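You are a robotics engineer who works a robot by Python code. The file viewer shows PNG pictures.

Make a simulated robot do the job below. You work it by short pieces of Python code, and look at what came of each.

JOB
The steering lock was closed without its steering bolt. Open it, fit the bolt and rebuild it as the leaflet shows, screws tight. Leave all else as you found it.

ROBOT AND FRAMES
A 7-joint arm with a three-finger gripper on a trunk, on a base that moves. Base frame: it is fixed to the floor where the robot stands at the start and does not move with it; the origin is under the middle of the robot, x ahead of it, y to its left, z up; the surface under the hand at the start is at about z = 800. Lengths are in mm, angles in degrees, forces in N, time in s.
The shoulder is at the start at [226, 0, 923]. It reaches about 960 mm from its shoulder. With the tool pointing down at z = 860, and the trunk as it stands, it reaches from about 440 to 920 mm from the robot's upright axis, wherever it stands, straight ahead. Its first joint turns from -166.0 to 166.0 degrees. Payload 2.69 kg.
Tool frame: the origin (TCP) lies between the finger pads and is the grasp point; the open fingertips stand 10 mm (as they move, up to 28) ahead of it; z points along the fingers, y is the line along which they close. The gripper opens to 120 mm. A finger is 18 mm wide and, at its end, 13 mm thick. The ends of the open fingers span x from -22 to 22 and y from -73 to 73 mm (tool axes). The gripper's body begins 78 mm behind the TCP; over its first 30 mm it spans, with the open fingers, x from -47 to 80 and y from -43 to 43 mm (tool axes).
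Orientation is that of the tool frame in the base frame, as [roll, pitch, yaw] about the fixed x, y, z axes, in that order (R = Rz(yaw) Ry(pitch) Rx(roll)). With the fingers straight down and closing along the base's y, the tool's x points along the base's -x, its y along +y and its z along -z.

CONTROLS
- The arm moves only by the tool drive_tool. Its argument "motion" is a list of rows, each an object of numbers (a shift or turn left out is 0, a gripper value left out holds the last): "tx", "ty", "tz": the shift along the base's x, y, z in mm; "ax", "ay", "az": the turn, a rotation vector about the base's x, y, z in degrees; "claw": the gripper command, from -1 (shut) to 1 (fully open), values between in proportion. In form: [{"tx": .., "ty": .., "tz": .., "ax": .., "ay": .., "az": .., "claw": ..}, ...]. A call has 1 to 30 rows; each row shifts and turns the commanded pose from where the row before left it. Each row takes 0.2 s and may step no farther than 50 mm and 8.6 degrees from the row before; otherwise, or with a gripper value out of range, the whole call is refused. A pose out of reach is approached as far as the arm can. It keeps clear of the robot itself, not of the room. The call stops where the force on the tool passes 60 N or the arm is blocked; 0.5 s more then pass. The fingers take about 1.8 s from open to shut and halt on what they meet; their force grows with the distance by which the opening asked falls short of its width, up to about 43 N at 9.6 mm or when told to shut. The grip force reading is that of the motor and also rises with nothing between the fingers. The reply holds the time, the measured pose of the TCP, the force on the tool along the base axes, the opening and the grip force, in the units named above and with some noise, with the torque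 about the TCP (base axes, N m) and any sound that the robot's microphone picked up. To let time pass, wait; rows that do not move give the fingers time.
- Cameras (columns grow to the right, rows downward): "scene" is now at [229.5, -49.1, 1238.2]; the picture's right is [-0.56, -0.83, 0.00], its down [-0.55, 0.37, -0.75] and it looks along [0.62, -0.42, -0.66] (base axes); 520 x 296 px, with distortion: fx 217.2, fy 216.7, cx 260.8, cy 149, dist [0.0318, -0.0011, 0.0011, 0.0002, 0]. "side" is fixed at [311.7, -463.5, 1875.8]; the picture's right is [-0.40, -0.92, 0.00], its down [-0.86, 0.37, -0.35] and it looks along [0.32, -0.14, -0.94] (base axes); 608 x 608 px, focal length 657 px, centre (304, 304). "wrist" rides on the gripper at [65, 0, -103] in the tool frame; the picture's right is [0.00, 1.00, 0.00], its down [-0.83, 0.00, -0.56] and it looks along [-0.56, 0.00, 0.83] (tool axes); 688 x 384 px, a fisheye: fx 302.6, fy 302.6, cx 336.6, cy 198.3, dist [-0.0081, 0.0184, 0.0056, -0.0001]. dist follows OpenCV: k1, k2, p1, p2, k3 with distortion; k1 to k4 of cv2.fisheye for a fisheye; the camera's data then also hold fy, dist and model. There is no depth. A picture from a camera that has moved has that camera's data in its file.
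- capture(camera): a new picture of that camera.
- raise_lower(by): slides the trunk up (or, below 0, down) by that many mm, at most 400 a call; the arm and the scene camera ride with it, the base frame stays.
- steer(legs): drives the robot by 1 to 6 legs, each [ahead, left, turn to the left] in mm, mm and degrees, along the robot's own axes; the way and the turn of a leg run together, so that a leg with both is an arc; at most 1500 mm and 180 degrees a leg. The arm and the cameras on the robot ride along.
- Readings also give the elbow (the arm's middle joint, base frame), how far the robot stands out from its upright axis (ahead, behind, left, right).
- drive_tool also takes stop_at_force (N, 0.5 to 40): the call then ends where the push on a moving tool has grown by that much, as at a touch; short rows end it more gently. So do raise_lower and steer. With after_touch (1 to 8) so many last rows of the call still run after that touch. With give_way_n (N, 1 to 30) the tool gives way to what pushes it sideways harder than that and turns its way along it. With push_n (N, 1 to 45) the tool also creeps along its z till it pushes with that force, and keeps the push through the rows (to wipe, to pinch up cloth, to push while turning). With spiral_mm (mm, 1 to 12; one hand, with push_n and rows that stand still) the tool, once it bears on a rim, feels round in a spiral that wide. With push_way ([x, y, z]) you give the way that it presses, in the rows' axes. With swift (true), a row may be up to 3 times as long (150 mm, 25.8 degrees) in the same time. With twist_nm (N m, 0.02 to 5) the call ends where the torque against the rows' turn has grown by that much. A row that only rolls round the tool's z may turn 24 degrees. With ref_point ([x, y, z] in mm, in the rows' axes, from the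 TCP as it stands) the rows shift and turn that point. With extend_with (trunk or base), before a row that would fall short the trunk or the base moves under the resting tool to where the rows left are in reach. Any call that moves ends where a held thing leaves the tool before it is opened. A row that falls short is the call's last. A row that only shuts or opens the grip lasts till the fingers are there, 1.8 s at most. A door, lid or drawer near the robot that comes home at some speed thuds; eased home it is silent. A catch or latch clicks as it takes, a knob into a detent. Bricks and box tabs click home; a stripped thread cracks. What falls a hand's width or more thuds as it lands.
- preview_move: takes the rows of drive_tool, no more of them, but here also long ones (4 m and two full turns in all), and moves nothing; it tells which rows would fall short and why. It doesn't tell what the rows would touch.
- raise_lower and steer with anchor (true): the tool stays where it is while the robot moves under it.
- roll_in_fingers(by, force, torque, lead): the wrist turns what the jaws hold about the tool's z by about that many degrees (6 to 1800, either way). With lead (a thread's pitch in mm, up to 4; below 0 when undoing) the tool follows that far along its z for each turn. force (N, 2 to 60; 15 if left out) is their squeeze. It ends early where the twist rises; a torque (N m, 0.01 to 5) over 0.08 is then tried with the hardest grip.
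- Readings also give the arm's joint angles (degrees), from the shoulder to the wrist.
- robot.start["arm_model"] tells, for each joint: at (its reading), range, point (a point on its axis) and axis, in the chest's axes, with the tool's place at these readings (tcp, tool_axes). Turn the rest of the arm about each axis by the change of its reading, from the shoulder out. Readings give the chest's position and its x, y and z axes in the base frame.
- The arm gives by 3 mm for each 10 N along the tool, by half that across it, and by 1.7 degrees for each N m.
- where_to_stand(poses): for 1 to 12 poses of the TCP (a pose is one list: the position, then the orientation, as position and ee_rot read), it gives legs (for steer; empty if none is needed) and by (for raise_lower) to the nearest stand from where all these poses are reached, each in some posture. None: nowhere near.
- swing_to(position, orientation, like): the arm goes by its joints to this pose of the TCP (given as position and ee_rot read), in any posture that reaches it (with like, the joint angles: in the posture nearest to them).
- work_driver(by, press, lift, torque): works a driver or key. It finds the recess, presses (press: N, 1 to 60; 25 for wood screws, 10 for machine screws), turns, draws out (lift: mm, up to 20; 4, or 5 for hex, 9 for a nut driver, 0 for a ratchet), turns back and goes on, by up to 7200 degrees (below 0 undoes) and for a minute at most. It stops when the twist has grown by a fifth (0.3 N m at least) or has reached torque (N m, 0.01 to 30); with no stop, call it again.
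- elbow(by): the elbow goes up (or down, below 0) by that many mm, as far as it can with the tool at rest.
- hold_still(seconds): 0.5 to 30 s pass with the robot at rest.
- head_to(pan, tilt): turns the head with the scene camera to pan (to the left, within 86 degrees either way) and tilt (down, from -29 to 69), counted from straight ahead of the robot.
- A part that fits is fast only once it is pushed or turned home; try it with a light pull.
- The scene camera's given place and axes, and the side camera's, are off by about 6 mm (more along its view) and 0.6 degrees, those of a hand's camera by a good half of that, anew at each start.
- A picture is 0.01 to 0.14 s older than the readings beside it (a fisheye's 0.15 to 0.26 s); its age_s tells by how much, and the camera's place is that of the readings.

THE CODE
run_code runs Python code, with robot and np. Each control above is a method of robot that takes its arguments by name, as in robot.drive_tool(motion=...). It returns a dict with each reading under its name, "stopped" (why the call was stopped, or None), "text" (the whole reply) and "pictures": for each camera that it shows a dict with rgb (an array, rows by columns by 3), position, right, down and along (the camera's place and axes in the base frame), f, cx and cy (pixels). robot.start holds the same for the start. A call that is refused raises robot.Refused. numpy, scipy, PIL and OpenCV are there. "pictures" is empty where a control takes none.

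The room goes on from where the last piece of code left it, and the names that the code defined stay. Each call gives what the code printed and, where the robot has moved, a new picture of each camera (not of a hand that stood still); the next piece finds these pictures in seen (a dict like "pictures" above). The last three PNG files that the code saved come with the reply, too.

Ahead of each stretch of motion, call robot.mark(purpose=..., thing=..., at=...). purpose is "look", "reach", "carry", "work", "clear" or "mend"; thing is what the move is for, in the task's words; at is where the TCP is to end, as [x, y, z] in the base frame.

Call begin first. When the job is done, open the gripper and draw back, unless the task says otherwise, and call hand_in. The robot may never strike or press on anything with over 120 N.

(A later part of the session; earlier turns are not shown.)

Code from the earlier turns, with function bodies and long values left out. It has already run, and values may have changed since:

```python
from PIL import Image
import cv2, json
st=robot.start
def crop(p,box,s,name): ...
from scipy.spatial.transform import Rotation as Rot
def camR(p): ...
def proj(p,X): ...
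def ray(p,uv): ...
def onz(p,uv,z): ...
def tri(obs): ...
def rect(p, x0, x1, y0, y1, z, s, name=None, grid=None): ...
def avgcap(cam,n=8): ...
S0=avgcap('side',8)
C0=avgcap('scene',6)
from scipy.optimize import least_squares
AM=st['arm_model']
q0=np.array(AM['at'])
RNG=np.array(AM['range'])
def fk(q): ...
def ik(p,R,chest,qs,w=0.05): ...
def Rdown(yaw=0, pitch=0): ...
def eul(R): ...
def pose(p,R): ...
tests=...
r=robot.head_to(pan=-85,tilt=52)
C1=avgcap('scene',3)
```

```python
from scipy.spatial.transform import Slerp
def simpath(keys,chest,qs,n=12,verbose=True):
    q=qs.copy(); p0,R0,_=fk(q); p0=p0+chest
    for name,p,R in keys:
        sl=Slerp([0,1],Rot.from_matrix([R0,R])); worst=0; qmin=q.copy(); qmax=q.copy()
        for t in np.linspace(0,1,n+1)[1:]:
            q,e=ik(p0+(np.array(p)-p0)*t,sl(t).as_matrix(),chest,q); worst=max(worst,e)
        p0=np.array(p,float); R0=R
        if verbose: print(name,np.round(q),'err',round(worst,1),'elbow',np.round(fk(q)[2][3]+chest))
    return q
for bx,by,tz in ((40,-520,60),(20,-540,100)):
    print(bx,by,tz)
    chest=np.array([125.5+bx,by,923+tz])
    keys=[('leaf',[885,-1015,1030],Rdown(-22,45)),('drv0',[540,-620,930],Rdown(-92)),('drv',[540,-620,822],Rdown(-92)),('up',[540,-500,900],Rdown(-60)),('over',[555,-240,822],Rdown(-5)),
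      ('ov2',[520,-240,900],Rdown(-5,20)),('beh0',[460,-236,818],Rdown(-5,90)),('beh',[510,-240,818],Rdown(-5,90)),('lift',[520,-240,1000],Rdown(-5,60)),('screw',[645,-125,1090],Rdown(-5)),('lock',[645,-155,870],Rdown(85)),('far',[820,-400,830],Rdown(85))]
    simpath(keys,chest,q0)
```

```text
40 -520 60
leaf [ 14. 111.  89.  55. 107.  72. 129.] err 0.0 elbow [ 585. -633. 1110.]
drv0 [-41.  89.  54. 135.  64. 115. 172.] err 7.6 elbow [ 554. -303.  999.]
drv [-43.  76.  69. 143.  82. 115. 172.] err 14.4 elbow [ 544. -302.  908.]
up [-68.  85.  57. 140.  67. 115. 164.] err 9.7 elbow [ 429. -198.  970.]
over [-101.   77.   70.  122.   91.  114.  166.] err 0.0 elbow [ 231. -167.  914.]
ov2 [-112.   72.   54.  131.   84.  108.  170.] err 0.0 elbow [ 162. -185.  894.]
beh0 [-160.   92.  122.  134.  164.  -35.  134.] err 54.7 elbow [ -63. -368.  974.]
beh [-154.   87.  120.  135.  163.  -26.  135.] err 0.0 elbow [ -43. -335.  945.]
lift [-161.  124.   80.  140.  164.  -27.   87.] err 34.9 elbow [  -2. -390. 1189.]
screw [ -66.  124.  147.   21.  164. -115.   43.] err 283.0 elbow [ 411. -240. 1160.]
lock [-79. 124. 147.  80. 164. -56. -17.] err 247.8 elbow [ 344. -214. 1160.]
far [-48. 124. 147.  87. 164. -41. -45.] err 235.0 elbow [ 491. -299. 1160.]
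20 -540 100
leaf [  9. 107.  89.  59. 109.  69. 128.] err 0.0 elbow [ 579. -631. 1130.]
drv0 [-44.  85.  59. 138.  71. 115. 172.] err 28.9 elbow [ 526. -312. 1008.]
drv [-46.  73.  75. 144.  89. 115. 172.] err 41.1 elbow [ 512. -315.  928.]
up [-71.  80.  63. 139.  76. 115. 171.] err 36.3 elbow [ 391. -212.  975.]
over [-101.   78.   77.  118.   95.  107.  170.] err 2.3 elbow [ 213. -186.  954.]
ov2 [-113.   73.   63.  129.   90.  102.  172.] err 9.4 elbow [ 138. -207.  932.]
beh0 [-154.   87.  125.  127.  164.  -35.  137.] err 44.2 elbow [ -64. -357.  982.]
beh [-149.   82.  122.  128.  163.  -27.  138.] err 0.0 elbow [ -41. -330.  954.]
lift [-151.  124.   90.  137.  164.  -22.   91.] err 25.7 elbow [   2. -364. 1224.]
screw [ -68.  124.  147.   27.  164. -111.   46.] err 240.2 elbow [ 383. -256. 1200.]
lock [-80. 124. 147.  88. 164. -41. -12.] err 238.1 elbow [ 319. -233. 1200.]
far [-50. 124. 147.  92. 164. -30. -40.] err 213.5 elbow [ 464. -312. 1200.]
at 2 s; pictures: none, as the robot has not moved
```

```python
rng=np.random.default_rng(0)
def margin(q): return np.min(np.minimum(q-RNG[:,0],RNG[:,1]-q))
def allik(p,R,chest,n=40,hd=0):
    Rh=Rot.from_euler('z',-hd,degrees=True).as_matrix()
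    pl=Rh@(np.array(p,float)-chest); Rl=Rh@R
    out=[]
    for _ in range(n):
        qs=rng.uniform(RNG[:,0],RNG[:,1])
        q,e=ik(pl,Rl,np.zeros(3),qs,w=0.003)
        if e<1: out.append(q)
    return sorted(out,key=lambda q:-margin(q))
import time; t=time.time()
chest=np.array([125.5+0,-560,923+60])
for n,p,R in [('drv',[540,-620,822],Rdown(-92)),('drv180',[540,-620,822],Rdown(88)),('over',[555,-240,822],Rdown(-5)),('beh',[510,-240,818],Rdown(-5,90)),('behtop',[510,-240,818],Rdown(-5,90)@np.diag([-1,-1,1.])),('screw',[645,-125,1090],Rdown(-5))]:
    print(n)
    for q in allik(p,R,chest,24)[:9]: print('   ',np.round(q),round(margin(q)),np.round(fk(q)[2][3]+chest))
print(time.time()-t)
```

```text
drv
    [ -59.  101.   80.  137. -105.  -89.   14.] 10 [ 435. -274. 1055.]
    [ -58.   94.   78.  137. -102.  -95.   12.] 10 [ 443. -274. 1019.]
    [ 79.  93. -77. 137. 101. -97. 151.] 10 [ 325. -907. 1007.]
    [ 83. 120. -87. 137. 113. -70. 142.] 4 [ 296. -864. 1165.]
    [ -58.   93.   77.  137.   78.   96. -168.] 4 [ 445. -274. 1012.]
    [ -57.   89.   75.  137.   80.  101. -169.] 3 [ 451. -277.  983.]
    [ -52.   75.   69.  137.  -95. -115.    9.] 0 [ 466. -302.  903.]
    [ -62.  124.   88.  137. -116.  -67.   22.] 0 [ 396. -313. 1185.]
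    [ 84. 124. -88. 137. -64.  67. -39.] 0 [ 294. -852. 1185.]
drv180
    [-61. 113.  85. 137.  70.  77.  17.] 10 [ 415. -288. 1128.]
    [-58.  95.  78. 137.  78.  94.  12.] 10 [ 443. -273. 1022.]
    [ 83. 117. -86. 137. 112. -73. -36.] 7 [ 298. -872. 1151.]
    [ -59.  101.   80.  137. -105.  -89. -166.] 6 [ 435. -274. 1055.]
    [ 83. 119. -87. 137. 113. -71. -37.] 5 [ 297. -867. 1161.]
    [-52.  75.  69. 137.  85. 115.   9.] 0 [ 466. -302.  902.]
    [ -62.  124.   88.  137. -116.  -67. -158.] 0 [ 396. -313. 1185.]
    [ 84. 124. -88. 137. -64.  67. 141.] 0 [ 294. -852. 1185.]
    [ 74.  75. -69. 137. -85. 115. 153.] 0 [ 354. -889.  903.]
over
    [ 12.  96. -83. 111.  98. -94. 105.] 21 [ 582. -599. 1026.]
    [-101.  103.   88.  111. -103.  -87.   -5.] 21 [ 195. -210. 1068.]
    [ 12.  96. -83. 111.  98. -95. 105.] 20 [ 583. -599. 1022.]
    [ -98.   86.   76.  111.  -91. -105.   -7.] 10 [ 207. -199.  966.]
    [  10.  124. -103.  111.  119.  -68.   96.] 0 [ 530. -580. 1178.]
    [   7.   76.  -68.  111.   84. -115.  105.] 0 [ 579. -569.  909.]
    [ -99.  124.  103.  111. -119.  -68.    2.] 0 [ 214. -255. 1178.]
    [ -95.   76.   68.  111.  -84. -115.   -7.] 0 [ 227. -206.  909.]
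    [ -95.   76.   68.  111.  -84. -115.   -7.] 0 [ 227. -206.  909.]
beh
    [-138.   98.  124.  127.  -50.   33.  -21.] 20 [ -20. -296. 1012.]
    [ -76.    1.   -6.  128.   92.   87. -128.] 19 [ 232. -521.  623.]
    [ -74.    1.   -8.  128.   92.   87. -128.] 19 [ 232. -521.  623.]
    [ 14. -13. -90. 128. -94. -74.  52.] 19 [ 156. -506.  632.]
    [  18.  -36.  -82.  128. -108.  -52.   57.] 19 [  41. -462.  687.]
    [  20.  -43.  -80.  128. -114.  -45.   61.] 19 [  10. -444.  717.]
    [-87.   1.   5. 128. -88. -87.  52.] 19 [ 231. -521.  623.]
    [-23.   1. -59. 128. -87. -88.  52.] 19 [ 237. -522.  623.]
    [  22.  -50.  -77.  128.   58.   39. -114.] 16 [ -14. -425.  747.]
behtop
    [-143.   89.  118.  128.  -33.   27.  145.] 19 [ -42. -317.  961.]
    [-105.    1.   23.  128.   92.   87.   52.] 19 [ 230. -521.  623.]
    [-81.   1.  -0. 128.  92.  87.  52.] 19 [ 231. -521.  623.]
    [  45.   -1. -127.  128.  -88.  -87. -128.] 19 [ 226. -521.  623.]
    [-42.   1. -40. 128.  92.  88.  52.] 19 [ 234. -522.  623.]
    [  18.  -33.  -83.  128. -106.  -55. -124.] 19 [  54. -469.  678.]
    [ -86.    1.    5.  128.  -88.  -87. -128.] 19 [ 231. -521.  623.]
    [-145.   85.  116.  128.  -22.   25.  136.] 19 [ -48. -328.  938.]
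    [150.  -1. 128. 127.  92.  88.  52.] 14 [ 236. -522.  623.]
screw
    [ -21.  124.  -95.   44.  118. -111.   73.] 0 [ 493. -421. 1182.]
    [ -71.  120.   84.   44.   73.  115. -153.] 0 [ 359. -277. 1164.]
    [ -71.  120.   84.   44. -107. -115.   27.] 0 [ 359. -277. 1164.]
    [ -21.  119.  -84.   44.  107. -115.   75.] 0 [ 504. -416. 1164.]
    [ -21.  119.  -84.   44.  -73.  115. -105.] 0 [ 504. -416. 1164.]
    [ -21.  119.  -84.   44.  -73.  115. -105.] 0 [ 504. -416. 1164.]
    [ -21.  119.  -84.   44.  -73.  115. -105.] 0 [ 504. -416. 1164.]
    [ -21.  119.  -84.   44.  107. -115.   75.] 0 [ 504. -416. 1164.]
    [ -71.  120.   84.   44. -107. -115.   27.] 0 [ 359. -277. 1164.]
43.432596921920776
at 2 s; pictures: none, as the robot has not moved
```

```python
AX=np.array(AM['axis']); AX/=np.linalg.norm(AX,axis=1)[:,None]; PT=np.array(AM['point'])
KK=[np.array([[0,-a[2],a[1]],[a[2],0,-a[0]],[-a[1],a[0],0]]) for a in AX]; K2=[k@k for k in KK]
TCP0=np.array(AM['tcp']); TR0=Rot.from_matrix(np.array(AM['tool_axes']).T).as_matrix(); I3=np.eye(3)
def fkj(q):
    R=I3; t=np.zeros(3); P=np.zeros((7,3)); A=np.zeros((7,3)); d=np.radians(q-q0)
    for i in range(7):
        P[i]=R@PT[i]+t; A[i]=R@AX[i]
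        Ri=I3+np.sin(d[i])*KK[i]+(1-np.cos(d[i]))*K2[i]
        t=R@(PT[i]-Ri@PT[i])+t; R=R@Ri
    p=R@TCP0+t
    return p,R@TR0,P,A
MID=RNG.mean(1); HALF=(RNG[:,1]-RNG[:,0])/2
def ikf(p,R,qs,it=60,ns=1.0):
    q=qs.copy()
    for k in range(it):
        pp,RR,P,A=fkj(q)
        e=np.r_[p-pp,300*cv2.Rodrigues(R@RR.T)[0].ravel()]
        J=np.vstack([np.cross(A,pp-P).T,300*A.T])*np.pi/180
        Jp=J.T@np.linalg.inv(J@J.T+0.02*np.eye(6))
        dq=Jp@e
        if ns and k<it-6:
            g=-np.exp(-(RNG[:,1]-q)/8)+np.exp(-(q-RNG[:,0])/8)
            g=g/np.abs(g).max()*3*ns
            dq+=g-Jp@(J@g)
        m=np.abs(dq).max()
        if m>15: dq*=15/m
        q=q+dq
    pp,RR,P,A=fkj(q)
    return q,np.linalg.norm(p-pp)+300*np.linalg.norm(cv2.Rodrigues(R@RR.T)[0])
seedA=np.array([-58,95,78,120,78,94,12.])
for bx,by in ((0,-200),(0,-350),(50,-400),(0,-400),(50,-450),(50,-520),(90,-520)):
    chest=np.array([125.5+bx,by,923+100])
    print('base',bx,by)
    for n,p,R,s in [('drv',[540,-620,822],Rdown(88),seedA),('screw',[645,-125,1095],Rdown(90),seedA),('lock',[645,-155,870],Rdown(90),seedA),('far',[820,-400,830],Rdown(85),seedA),('behL',[520,-75,818],Rdown(0,90),np.array([-138,98,124,127,130,-33,159.])),('behM',[510,-240,818],Rdown(-5,90),np.array([-138,98,124,127,130,-33,159.]))]:
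        q,e=ikf(np.array(p)-chest,R,s)
        print('   ',n,np.round(q),'m',round(margin(q)),'e',round(e,1),np.round(fkj(q)[2][3]+chest))
```

```text
base 0 -200
    drv [  4.  97.  91.  98.  83.  88. -10.] m 27 e 0.0 [ 580. -261. 1065.]
    screw [-67. 117.  65.  98.  58. 108.  48.] m 7 e 0.0 [ 376.   78. 1199.]
    lock [-66. 100.  83. 118.  78.  91.  37.] m 24 e 0.0 [ 399.  110. 1090.]
    far [-17.  97.  94.  71.  82.  89.  41.] m 26 e 0.0 [ 578. -131. 1067.]
    behL [-164.   66.  145.  151.  160.   -1.  168.] m -4 e 0.0 [-75. -94. 852.]
    behM [-177.   65.  185.  157.  173.    3.  191.] m -38 e 0.0 [ -84. -189.  837.]
base 0 -350
    drv [-20.  97.  88. 121.  83.  88.  -9.] m 26 e 0.0 [ 573. -260. 1066.]
    screw [-79. 117.  70.  88.  62. 109.  71.] m 6 e 0.0 [ 317.  -47. 1199.]
    lock [-81. 100.  85. 110.  79.  91.  60.] m 24 e 0.0 [ 316.   -6. 1090.]
    far [-35.  97.  93.  80.  82.  89.  51.] m 26 e 0.0 [ 538. -173. 1068.]
    behL [-148.   78.  124.  134.  147.  -16.  157.] m 13 e 0.0 [ -54. -142.  926.]
    behM [-160.   72.  144.  151.  159.   -6.  168.] m -4 e 0.0 [ -80. -216.  884.]
base 50 -400
    drv [-28.  97.  87. 134.  83.  88. -14.] m 13 e 0.0 [ 608. -265. 1067.]
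    screw [-90. 117.  68.  91.  61. 109.  78.] m 6 e 0.0 [ 310.  -86. 1199.]
    lock [-92. 100.  84. 114.  78.  91.  67.] m 24 e 0.0 [ 301.  -45. 1090.]
    far [-47.  97.  91.  93.  83.  89.  49.] m 26 e 0.0 [ 546. -164. 1069.]
    behL [-147.   89.  126.  127.  144.  -30.  154.] m 17 e 0.0 [ -12. -183.  994.]
    behM [-159.   86.  140.  147.  153.  -22.  165.] m 0 e 0.0 [ -50. -251.  973.]
base 0 -400
    drv [-29.  97.  88. 127.  83.  88.  -6.] m 20 e 0.0 [ 556. -259. 1067.]
    screw [-81. 117.  73.  82.  64. 109.  80.] m 6 e 0.0 [ 310.  -95. 1198.]
    lock [-84. 100.  86. 105.  79.  91.  68.] m 24 e 0.0 [ 299.  -52. 1090.]
    far [-40.  97.  93.  80.  82.  89.  55.] m 26 e 0.0 [ 521. -196. 1068.]
    behL [-143.   82.  122.  126.  144.  -22.  154.] m 18 e 0.0 [ -39. -164.  953.]
    behM [-155.   76.  136.  146.  154.  -11.  163.] m 1 e 0.0 [ -74. -233.  909.]
base 50 -450
    drv [-37.  97.  86. 139.  82.  88. -10.] m 8 e 0.0 [ 581. -261. 1067.]
    screw [-90. 117.  72.  85.  63. 109.  86.] m 6 e 0.0 [ 308. -135. 1198.]
    lock [-94. 100.  85. 108.  79.  91.  75.] m 24 e 0.0 [ 289.  -95. 1090.]
    far [-52.  97.  91.  93.  83.  89.  54.] m 26 e 0.0 [ 524. -192. 1069.]
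    behL [-142.   91.  125.  119.  142.  -36.  151.] m 21 e 0.0 [   8. -207. 1010.]
    behM [-154.   89.  134.  141.  149.  -27.  161.] m 6 e 0.0 [ -38. -272.  991.]
base 50 -520
    drv [-52.  96.  85. 145.  82.  89.  -1.] m 2 e 0.0 [ 523. -259. 1062.]
    screw [-88. 118.  77.  73.  66. 109.  98.] m 6 e 0.0 [ 318. -206. 1197.]
    lock [-94. 100.  87.  98.  79.  92.  86.] m 23 e 0.0 [ 284. -164. 1089.]
    far [-58.  97.  91.  90.  83.  89.  63.] m 26 e 0.0 [ 497. -238. 1069.]
    behL [-135.   93.  124.  106.  141.  -43.  145.] m 23 e 0.0 [  40. -246. 1023.]
    behM [-148.   92.  130.  131.  146.  -34.  155.] m 16 e 0.0 [ -16. -306. 1014.]
base 90 -520
    drv [-52.  96.  83. 151.  81.  88.  -7.] m -4 e 0.0 [ 563. -259. 1062.]
    screw [-96. 118.  74.  79.  64. 109.  98.] m 6 e 0.0 [ 318. -203. 1198.]
    lock [-101.  100.   86.  104.   79.   91.   86.] m 24 e 0.0 [ 284. -166. 1090.]
    far [-63.  97.  90.  99.  83.  89.  59.] m 26 e 0.0 [ 508. -217. 1069.]
    behL [-139.   96.  127.  106.  142.  -48.  144.] m 20 e 0.0 [  64. -260. 1037.]
    behM [-151.   97.  133.  130.  146.  -41.  156.] m 13 e 0.0 [  14. -322. 1046.]
at 2 s; pictures: none, as the robot has not moved
```

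```python
def rows_between(p0,R0,p1,R1,step=45,ang=8,n=None,claw=None):
    p0=np.array(p0,float); p1=np.array(p1,float)
    rv=np.degrees(Rot.from_matrix(R1@R0.T).as_rotvec()); d=p1-p0
    if n is None: n=int(max(1,np.ceil(np.linalg.norm(d)/step),np.ceil(np.linalg.norm(rv)/ang)))
    rows=[]
    for i in range(n):
        r=dict(tx=d[0]/n,ty=d[1]/n,tz=d[2]/n,ax=rv[0]/n,ay=rv[1]/n,az=rv[2]/n)
        if claw is not None: r['claw']=claw
        rows.append({k:float(v) for k,v in r.items()})
    return rows
FL=np.diag([-1,-1,1.])
off=np.array([20,-520,100])
seq=[([885,-1015,1030],Rdown(-22,45)),([620,-680,980],Rdown(60,10)),([540,-620,822],Rdown(88)),([560,-450,900],Rdown(130)),([555,-240,822],Rdown(175)),([530,-240,900],Rdown(175,-20)),([470,-236,850],Rdown(175,-80)),([470,-236,818],Rdown(175,-90)),([510,-240,818],Rdown(175,-90)),([520,-240,950],Rdown(175,-75)),([600,-180,1100],Rdown(175,-20)),([645,-125,1090],Rdown(175))]
p=np.array([522.9,-236.1,972.2]); R=Rdown(0); rows=[]
for pp,RR in seq:
    rows+=rows_between(p,R,np.array(pp)-off,RR,n=1); p=np.array(pp)-off; R=RR
try:
    r=robot.preview_move(motion=rows); print(r['text'])
except robot.Refused as e: print(e)
```

```text
would fall short: row 7 (row 7: the arm would meet the robot's body; short by 70.0 mm and 53.0 degrees; another posture of the arm reaches the last pose; with extend_with the robot looks for a place from which the rows are in reach)
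at 2 s; pictures: scene, wrist, side
```

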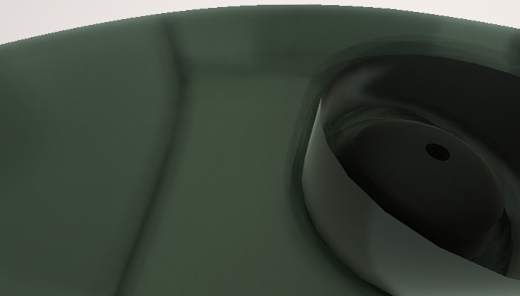

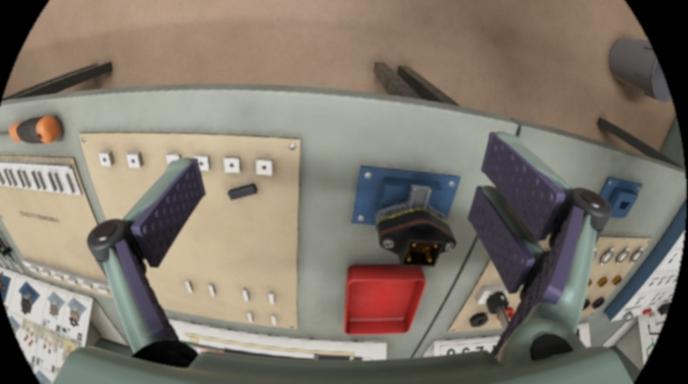

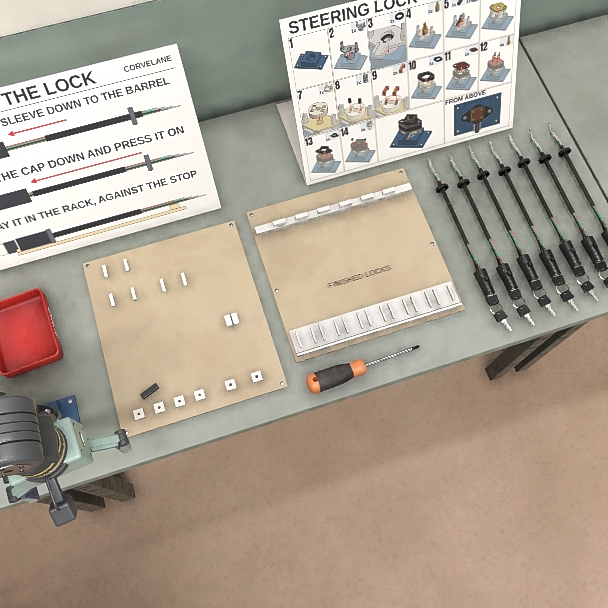

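```python
def prev_hyp(seq,bx,by,hd,tz):
    Rh=Rot.from_euler('z',-hd,degrees=True).as_matrix()
    p=np.array([522.9,-236.1,972.2]); R=Rdown(0); rows=[]
    for pp,RR in seq:
        pl=Rh@(np.array(pp,float)-[bx,by,tz]); Rl=Rh@RR
        rows+=rows_between(p,R,pl,Rl,n=1); p=pl; R=Rl
    try: return robot.preview_move(motion=rows)['text'][:170]
    except robot.Refused as e: return 'REF '+str(e)
def mkseq(yb,dirn,xe):
    u=np.array([np.cos(np.radians(dirn)),np.sin(np.radians(dirn)),0]); b=np.array([xe,yb,818.]); Y=180+dirn
    return [([620,-680,980],Rdown(60,10)),([540,-620,822],Rdown(88)),([560,-450,900],Rdown(130)),(b+u*45,Rdown(Y)),(b+u*20+[0,0,80],Rdown(Y,-20)),(b-u*40+[0,0,30],Rdown(Y,-80)),(b-u*40,Rdown(Y,-90)),(b,Rdown(Y,-90)),(b+u*10+[0,0,130],Rdown(Y,-75)),([600,-180,1100],Rdown(Y,-20)),([645,-125,1090],Rdown(Y))]
for bx,by,hd,tz in ((20,-520,0,100),(20,-520,0,0),(-30,-600,30,100),(20,-640,30,100),(60,-680,45,100),(-50,-450,0,100),(-30,-530,30,100)):
    for yb,dirn,xe in ((-240,-5,510),(-80,10,520)):
        print((bx,by,hd,tz),(yb,dirn),prev_hyp(mkseq(yb,dirn,xe),bx,by,hd,tz))
```

```text
(20, -520, 0, 100) (-240, -5) would fall short: row 5, 6 (row 5: the arm would meet the robot's body; short by 6.0 mm and 1.0 degrees; another posture of the arm reaches the last pose; with extend_wit
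(20, -520, 0, 100) (-80, 10) would fall short: row 6 (row 6: the arm would meet the robot's body; short by 74.0 mm and 56.0 degrees; another posture of the arm reaches the last pose; with extend_with
(20, -520, 0, 0) (-240, -5) would fall short: row 6, 11 (row 6: the arm would meet the robot's body; short by 71.0 mm and 53.0 degrees; the last pose is in reach with the trunk moved by 50.0 mm; wit
(20, -520, 0, 0) (-80, 10) would fall short: row 6, 11 (row 6: the arm would meet the robot's body; short by 65.0 mm and 51.0 degrees; the last pose is in reach with the trunk moved by 50.0 mm; wit
(-30, -600, 30, 100) (-240, -5) would fall short: row 6, 10, 11 (row 6: the arm would meet the robot's body; short by 4.0 mm and 3.0 degrees; another posture of the arm reaches the last pose; with exten
(-30, -600, 30, 100) (-80, 10) every row is in reach
(20, -640, 30, 100) (-240, -5) would fall short: row 6, 10 (row 6: the arm would meet the robot's body; short by 23.0 mm and 18.0 degrees; another posture of the arm reaches the last pose; with extend_
(20, -640, 30, 100) (-80, 10) would fall short: row 6 (row 6: the arm would meet the robot's body; short by 4.0 mm and 2.0 degrees; another posture of the arm reaches the last pose; with extend_with t
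(60, -680, 45, 100) (-240, -5) would fall short: row 7, 10 (row 7: the arm would meet the robot's body; short by 30.0 mm and 10.0 degrees; another posture of the arm reaches the last pose; with extend_
(60, -680, 45, 100) (-80, 10) every row is in reach
(-50, -450, 0, 100) (-240, -5) would fall short: row 6, 7, 8, 9 (row 6: the arm would meet the robot's body; short by 56.0 mm and 43.0 degrees; another posture of the arm reaches the last pose; with ex
(-50, -450, 0, 100) (-80, 10) every row is in reach
(-30, -530, 30, 100) (-240, -5) would fall short: row 6, 7, 8, 9, 10 (row 6: joint 4 at its end (1 is at the shoulder); short by 52.0 mm and 39.0 degrees; another posture of the arm reaches the last pos
(-30, -530, 30, 100) (-80, 10) would fall short: row 7 (row 7: the arm would meet the robot's body; short by 13.0 mm and 4.0 degrees; another posture of the arm reaches the last pose; with extend_with
at 2 s; pictures: scene, wrist, side
```

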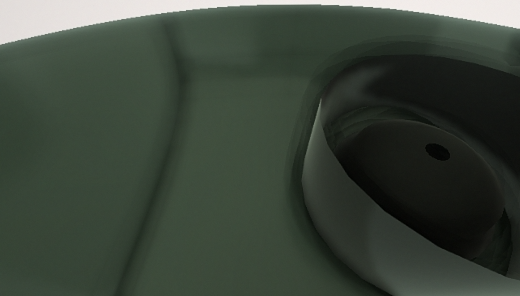

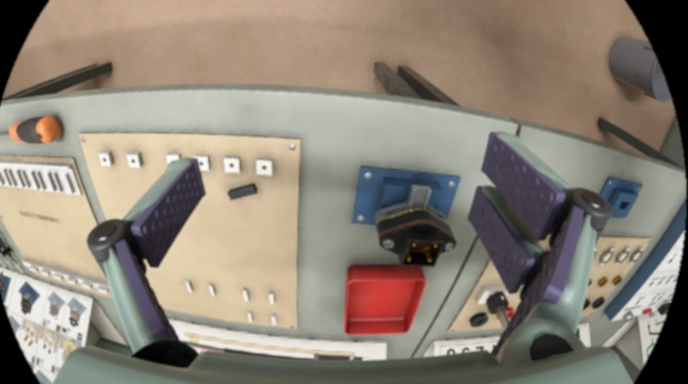

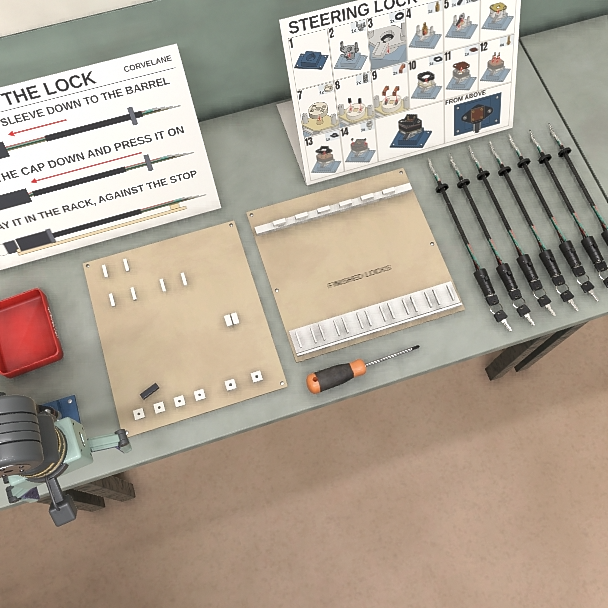

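```python
t=time.time()
for hd in (15,30):
  for sx in (130,170,210):
    line=[]
    for sy in (-400,-450,-500):
        bx=sx-226*np.cos(np.radians(hd)); by=sy-226*np.sin(np.radians(hd))
        s=prev_hyp(mkseq(-75,5,520),bx,by,hd,100)
        line.append('OK' if s.startswith('every') else s[18:62])
        if time.time()-t>100: break
    print(hd,sx,line)
print(time.time()-t)
```

```text
15 130 ['row 6, 7, 8, 9 (row 6: the arm would meet th', "row 6 (row 6: the arm would meet the robot's", 'row 6, 7 (row 6: the arm would meet the robo']
15 170 ['row 6, 7, 8, 9 (row 6: the arm would meet th', 'row 6, 7, 8, 9, 10 (row 6: the arm would mee', "row 6 (row 6: the arm would meet the robot's"]
15 210 ["row 6 (row 6: the arm would meet the robot's", "row 6 (row 6: the arm would meet the robot's", 'row 6, 7, 8, 9 (row 6: the arm would meet th']
30 130 ['OK', 'OK', 'OK']
30 170 ['OK', 'row 7, 10 (row 7: the arm would meet the rob', 'OK']
30 210 ['row 6, 10, 11 (row 6: the arm would meet the', 'row 6, 10 (row 6: the arm would meet the rob', 'OK']
8.895519971847534
at 2 s; pictures: scene, wrist, side
```

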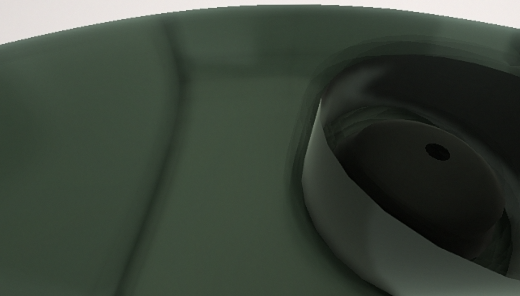

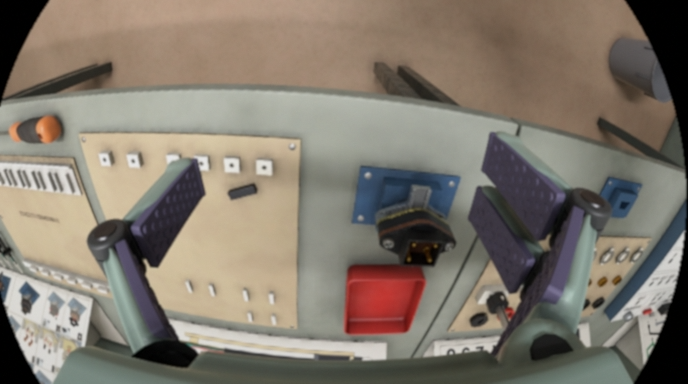

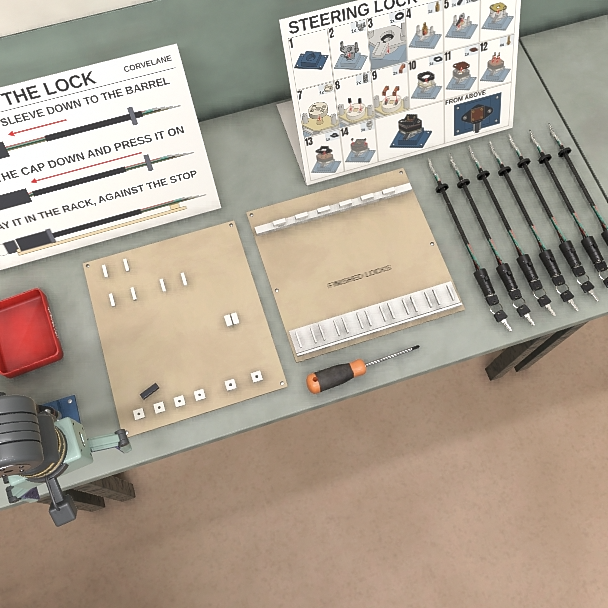

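```python
leaf=([895,-1015,1040],Rdown(150,-78))
for hd in (38,48):
  for sx in (150,180,210):
    line=[]
    for sy in (-460,-500):
        bx=sx-226*np.cos(np.radians(hd)); by=sy-226*np.sin(np.radians(hd))
        s=prev_hyp([([700,-700,1060],Rdown(75,0)),leaf]+mkseq(-75,0,520),bx,by,hd,100)
        line.append('OK' if s.startswith('every') else s[18:75])
    print(hd,sx,line)
```

```text
38 150 ['OK', 'OK']
38 180 ['OK', 'OK']
38 210 ['OK', 'OK']
48 150 ['OK', 'OK']
48 180 ['OK', 'OK']
48 210 ['OK', 'OK']
at 2 s; pictures: scene, wrist, side
```

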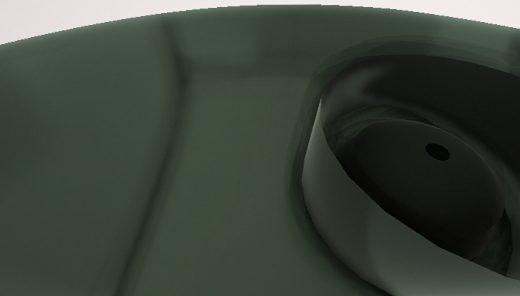

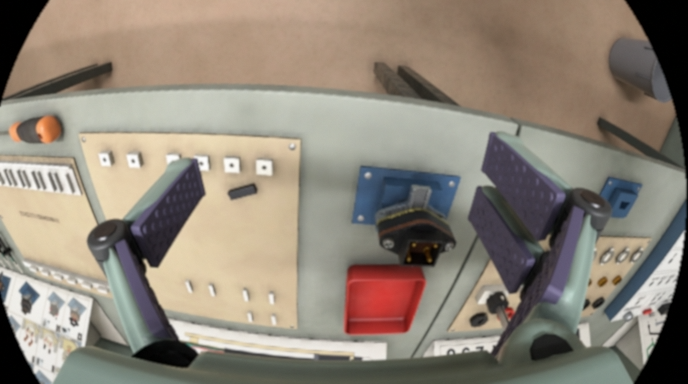

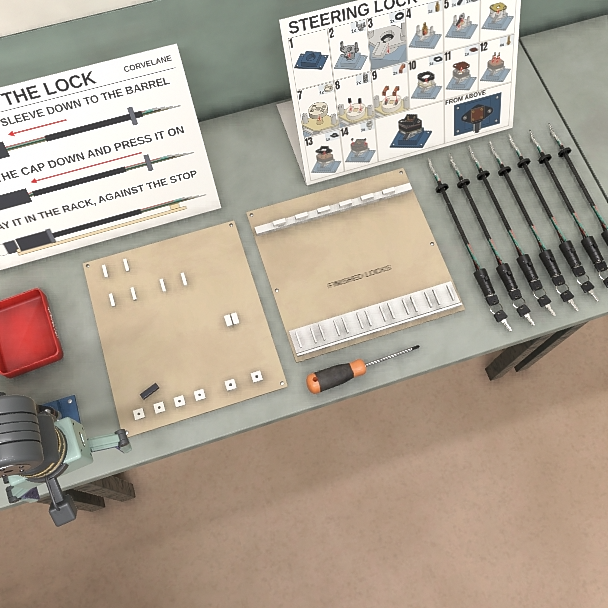

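```python
LOG=[]
def brief(r):
    global last
    last=r
    keys=('clock','position','ee_rot','ft_force','ft_torque','grip_width','grip_force','joint angles')
    print(' | '.join(f"{k}: {r[k]}" for k in keys if k in r),'| stopped:',r.get('stopped'))
    known=('clock','position','ee_rot','ft_force','ft_torque','grip_width','grip_force','joint angles','elbow','trunk travel','robot x','stands out','chest','head pan')
    ex=[l for l in r['text'].split('\n') if not l.startswith(known)]
    if ex: print('   ',ex)
    return r
robot.mark(purpose="look",thing="the leaflet",at=[568,-445,1072])
brief(robot.raise_lower(by=100))
brief(robot.steer(legs=[[-212,-608,43]]))
r=robot.head_to(pan=-8,tilt=38); print(r['text']); last=r
```

```text
clock: 3.4 | position: [522.5, -236.7, 1070.7] | ee_rot: [-179.9, 0.0, -180.0] | ft_force: [0.8, 0.2, -0.1] | ft_torque: [0.02, -0.01, 0.01] | grip_width: 120.0 | grip_force: 0.1 | joint angles: [-24.0, 113.6, 60.5, 109.3, 56.6, 107.1, 83.3] | stopped: None
clock: 8.6 | position: [565.5, -437.9, 1073.4] | ee_rot: [-179.9, 0.0, -136.7] | ft_force: [-0.7, -0.5, 0.4] | ft_torque: [-0.01, 0.0, -0.01] | grip_width: 120.0 | grip_force: 0.0 | joint angles: [-24.0, 113.7, 60.5, 109.2, 56.5, 107.1, 83.3] | stopped: None
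clock: 10.5
position: [565.7, -438.2, 1073.4]
ee_rot: [-179.9, 0.0, -136.7]
ft_force: [0.3, 0.4, 0.9]
ft_torque: [0.02, -0.03, 0.01]
grip_width: 120.0
grip_force: 0.0
joint angles: [-24.0, 113.7, 60.5, 109.2, 56.5, 107.1, 83.3]
elbow: [341.0, -184.9, 1182.2]
trunk travel left (down, up): [-600.0, 13.0]
robot x, y, heading: [19.5, -628.1, 43.3]
stands out: [609.0, 306.0, 306.0, 318.0]
chest position: [113.8, -539.0, 1021.9]
chest axes: [[0.7275, 0.6861, 0.0], [-0.6861, 0.7275, 0.0], [0.0, 0.0, 1.0]]
head pan, tilt: [-8.1, 37.9]
at 11 s; pictures: scene, wrist, side
```

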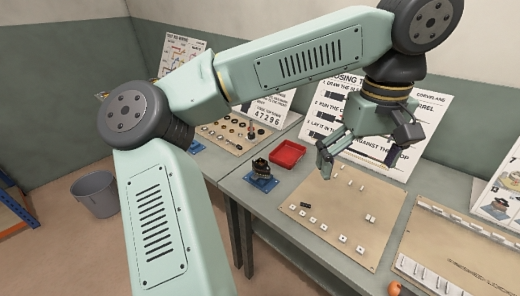

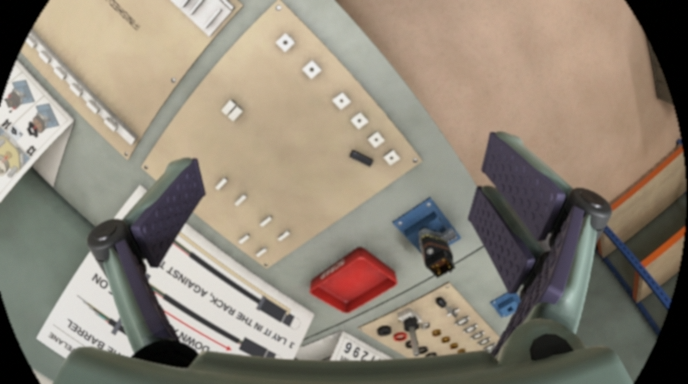

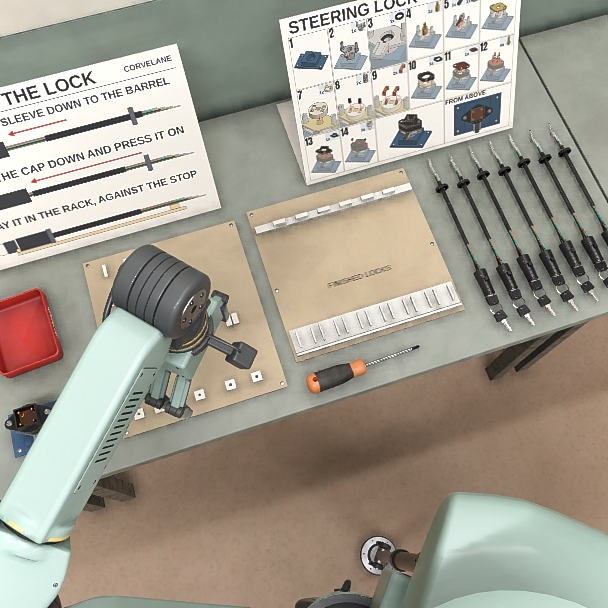

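```python
from scipy.interpolate import CubicSpline, PchipInterpolator
from scipy.spatial.transform import RotationSpline
VIEWS={}
def snap(name,n=6,cam='wrist'):
    global last
    rs=[robot.capture(camera=cam) for _ in range(n)]
    ps=[r['pictures'][cam] for r in rs]
    p=dict(ps[-1]); p['rgbf']=np.mean([q['rgb'].astype(np.float32) for q in ps],0); p['rgb']=np.clip(p['rgbf']+.5,0,255).astype(np.uint8)
    for k in ('position','right','down','along'): p[k]=np.mean([q[k] for q in ps],0)
    if 'position' in rs[-1]:
        p['tcp']=np.mean([r['position'] for r in rs],0); p['Rt']=Rot.from_euler('xyz',[r['ee_rot'] for r in rs],degrees=True).mean().as_matrix()
        p['gw']=rs[-1]['grip_width']
    VIEWS[name]=p
    return p
def cur():
    return np.array(last['position'],float),Rot.from_euler('xyz',last['ee_rot'],degrees=True).as_matrix()
def path_rows(keys,step=42,ang=7.5,claw=None,start=None,ease=True):
    p0,R0=start if start is not None else cur()
    ps=[p0]+[np.array(k[0],float) for k in keys]; Rs=[R0]+[k[1] for k in keys]
    d=[max(np.linalg.norm(ps[i+1]-ps[i])/step,np.degrees(Rot.from_matrix(Rs[i+1]@Rs[i].T).magnitude())/ang,0.3) for i in range(len(keys))]
    T=np.r_[0,np.cumsum(d)]
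    fp=PchipInterpolator(T,np.array(ps)); fr=Slerp(T,Rot.from_matrix(Rs))
    n=int(np.ceil(T[-1]))
    while True:
        u=np.linspace(0,1,n+1)
        if ease and n>=4:
            w=np.ones(n); w[0]=0.6; w[-1]=0.45; u=np.r_[0,np.cumsum(w)]/w.sum()
        ts=np.clip(u*T[-1],0,T[-1]); P=fp(ts); RR=fr(ts)
        dp=np.diff(P,axis=0); dr=np.degrees((RR[1:]*RR[:-1].inv()).as_rotvec())
        if np.linalg.norm(dp,axis=1).max()<=min(49.5,step*1.25) and np.linalg.norm(dr,axis=1).max()<=8.5: break
        n+=1
    rows=[dict(tx=float(a[0]),ty=float(a[1]),tz=float(a[2]),ax=float(b[0]),ay=float(b[1]),az=float(b[2])) for a,b in zip(dp,dr)]
    if claw is not None:
        for r in rows: r['claw']=float(claw)
    return rows
def go(keys,check=True,step=42,ang=7.5,claw=None,**kw):
    rows=path_rows(keys,step,ang,claw)
    if check and len(rows)<=30:
        t=robot.preview_move(motion=rows)['text']
        if not t.startswith('every'): print('PREVIEW',t); raise RuntimeError('not in reach')
    for i in range(0,len(rows),30):
        r=brief(robot.drive_tool(motion=rows[i:i+30],**kw))
        if r.get('stopped'): break
    return r
W1=snap('w1'); print(W1.keys()); S1=snap('s1',6,'side'); C2=snap('c2',4,'scene')
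robot.mark(purpose="look",thing="the leaflet",at=[880,-985,1040])
go([([700,-720,1075],Rdown(100,-25)),([880,-985,1040],Rdown(153,-78))])
WL=snap('leaf')
```

```text
dict_keys(['position', 'right', 'down', 'along', 'f', 'cx', 'cy', 'fy', 'dist', 'model', 'age_s', 'rgb', 'rgbf'])
clock: 14.8 | position: [880.6, -986.6, 1040.2] | ee_rot: [179.7, -77.7, -26.9] | ft_force: [0.7, 0.0, 0.3] | ft_torque: [0.0, 0.01, -0.04] | grip_width: 120.0 | grip_force: 0.1 | joint angles: [50.2, 99.7, 94.1, 66.0, 152.3, 46.6, -77.8] | stopped: None
    ["joints allow a turn about the tool's z of: [280.0, -110.0]"]
at 15 s; pictures: scene, wrist, side
```

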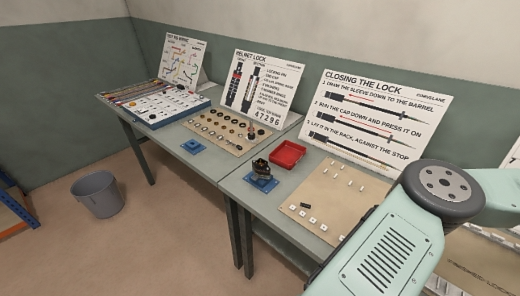

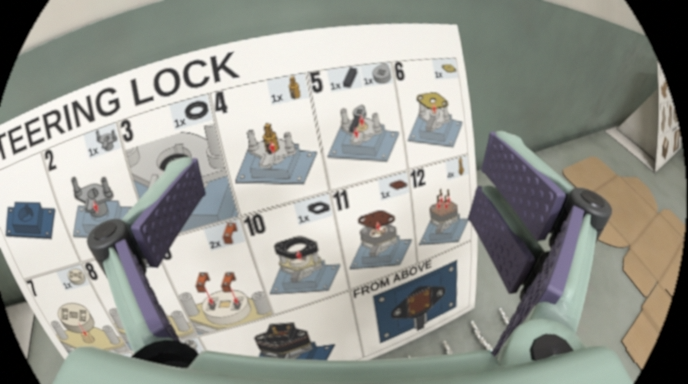

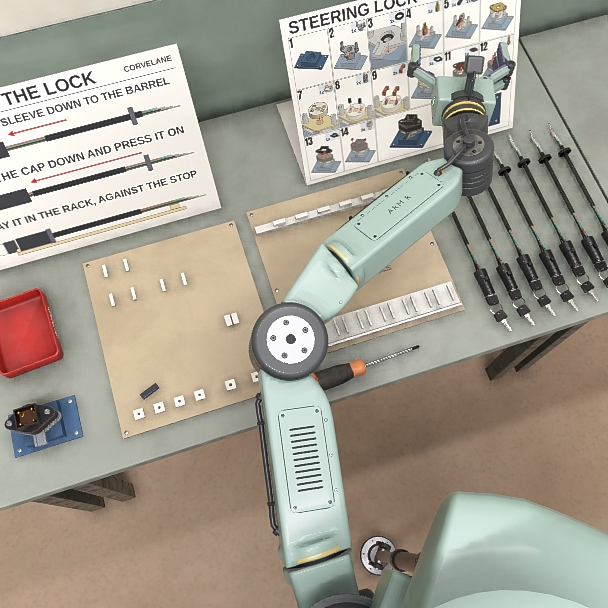

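```python
WL=snap('leaf',16); S2=snap('s2',8,'side'); C3=snap('c3',4,'scene')
from scipy.ndimage import gaussian_filter
def deconv(img,sig=1.0,it=25):
    x=img.astype(np.float32).copy()+1; y=x.copy()
    for _ in range(it):
        b=cv2.GaussianBlur(x,(0,0),sig); x*=cv2.GaussianBlur(y/np.maximum(b,1e-3),(0,0),sig)
    return np.clip(x-1,0,255)
def sharp(p,sig=1.0,it=25):
    q=dict(p); q['rgb']=deconv(p['rgbf'],sig,it).astype(np.uint8); return q
def planeview(p,O,U,V,u0,u1,v0,v1,s,name=None):
    us=np.arange(u0,u1,1/s); vs=np.arange(v1,v0,-1/s); Vv,Uu=np.meshgrid(vs,us,indexing='ij')
    X=np.array(O)+Uu[...,None]*np.array(U)+Vv[...,None]*np.array(V)
    uv=proj(p,X).astype(np.float32); im=cv2.remap(p['rgb'],uv[...,0],uv[...,1],cv2.INTER_LANCZOS4)
    if name: Image.fromarray(im).save(name)
    return im
BL=np.array([893,-726,802.]); U=np.array([-39,-415,0.]); U/=np.linalg.norm(U); V=np.array([150,-15,261.]); V/=np.linalg.norm(V)
WLs=sharp(WL)
planeview(WLs,BL,U,V,200,420,165,275,7,'a.png')
planeview(WLs,BL,U,V,0,420,0,290,3.6,'b.png')
crop(S2,(0,385,95,470),11,'c.png')
```

```text
at 15 s; pictures: a.png, b.png, c.png
```

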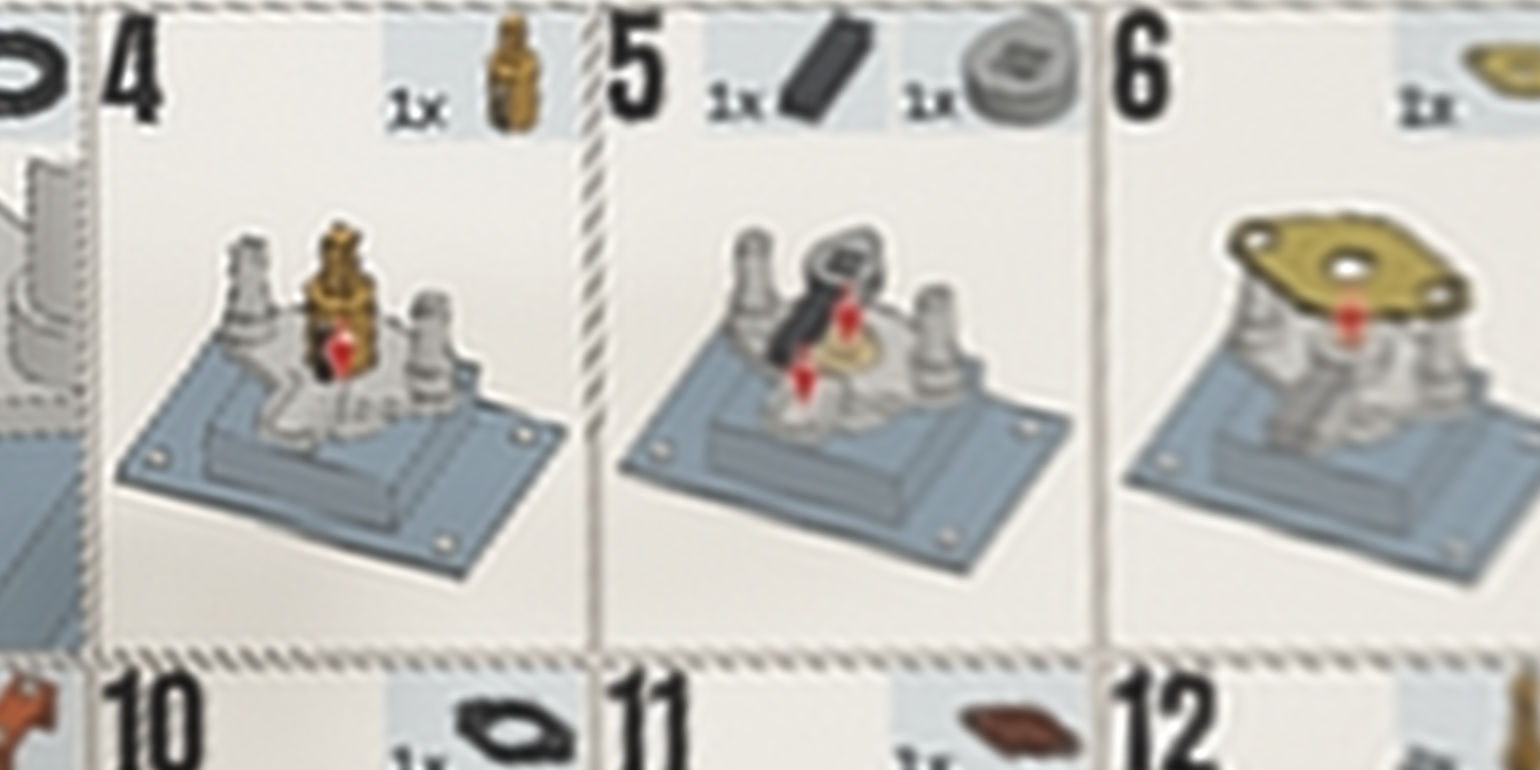

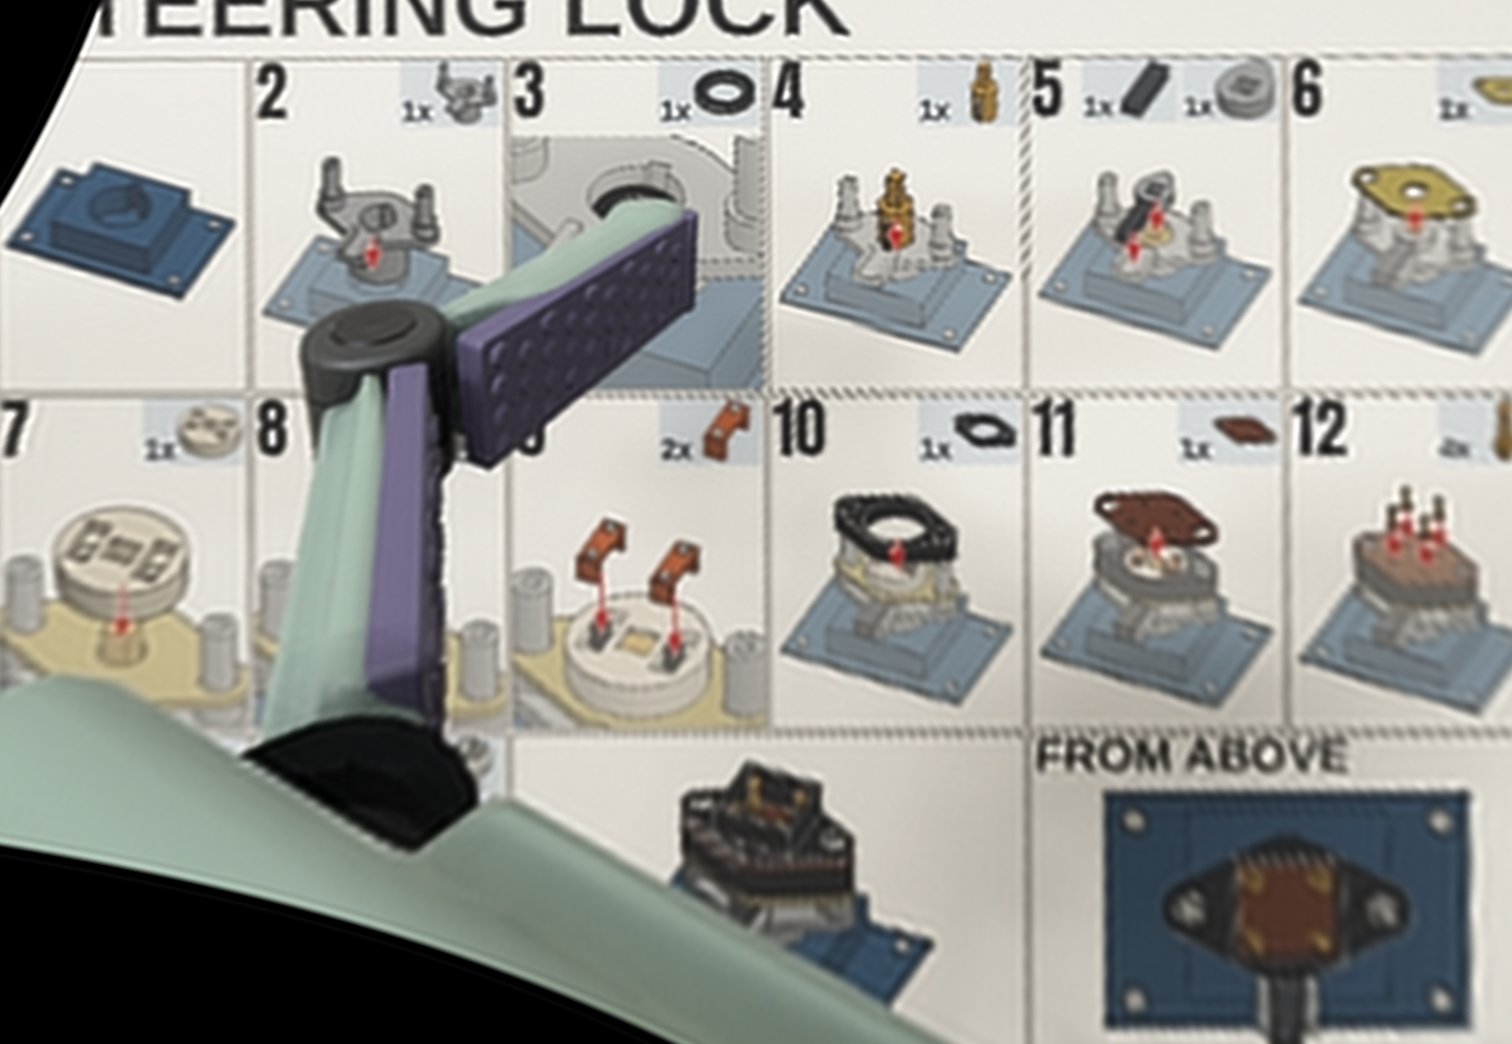

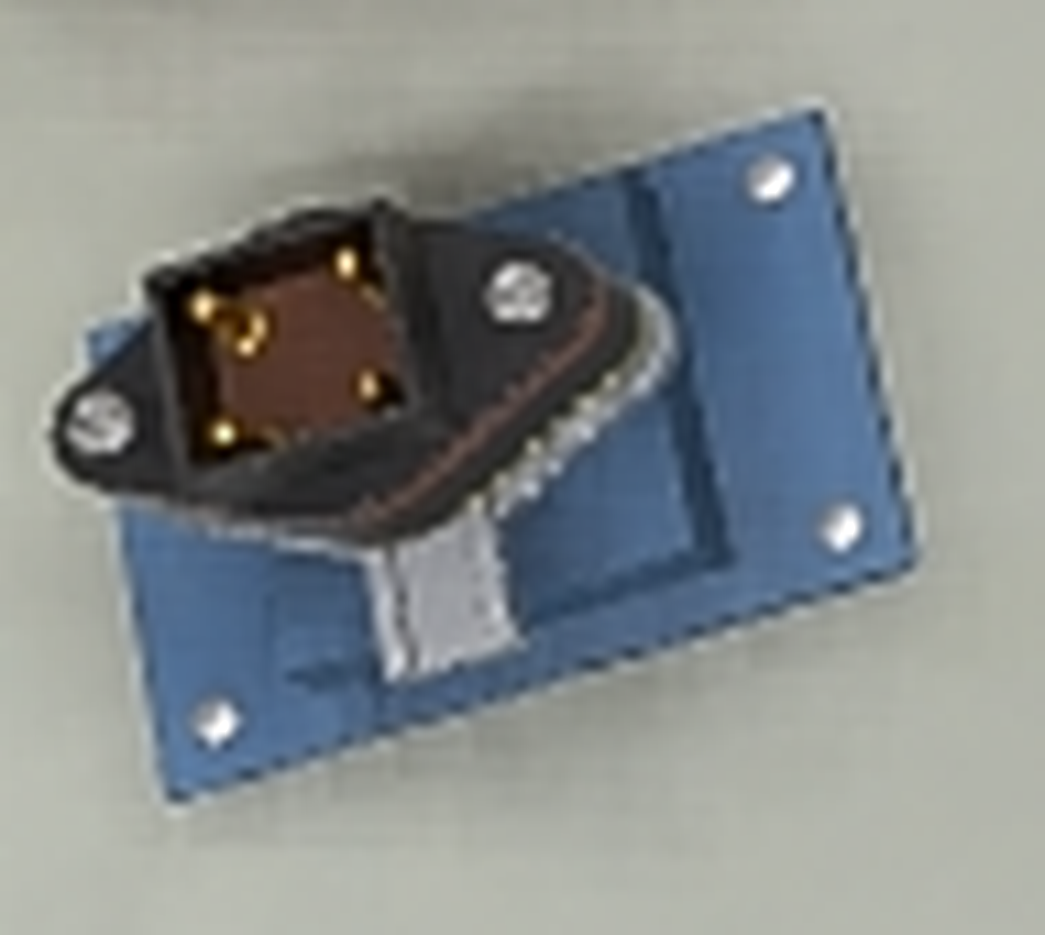

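```python
robot.mark(purpose="reach",thing="the screwdriver",at=[533,-632,905])
go([([720,-810,1030],Rdown(115,-35)),([545,-640,945],Rdown(88,0)),([533,-632,905],Rdown(88,0))])
W2=snap('w2',8)
rect(sharp(W2),440,680,-820,-440,817,3.5,'a.png',20)
```

```text
clock: 18.3 | position: [532.4, -632.8, 903.9] | ee_rot: [-179.8, -0.7, -91.9] | ft_force: [-0.1, -0.4, 0.4] | ft_torque: [0.03, 0.02, 0.0] | grip_width: 120.0 | grip_force: 0.1 | joint angles: [2.5, 107.9, 79.9, 124.5, 69.7, 87.3, 7.1] | stopped: None
    ["joints allow a turn about the tool's z of: [170.0, -180.0]"]
at 18 s; pictures: scene, wrist, side, a.png
```

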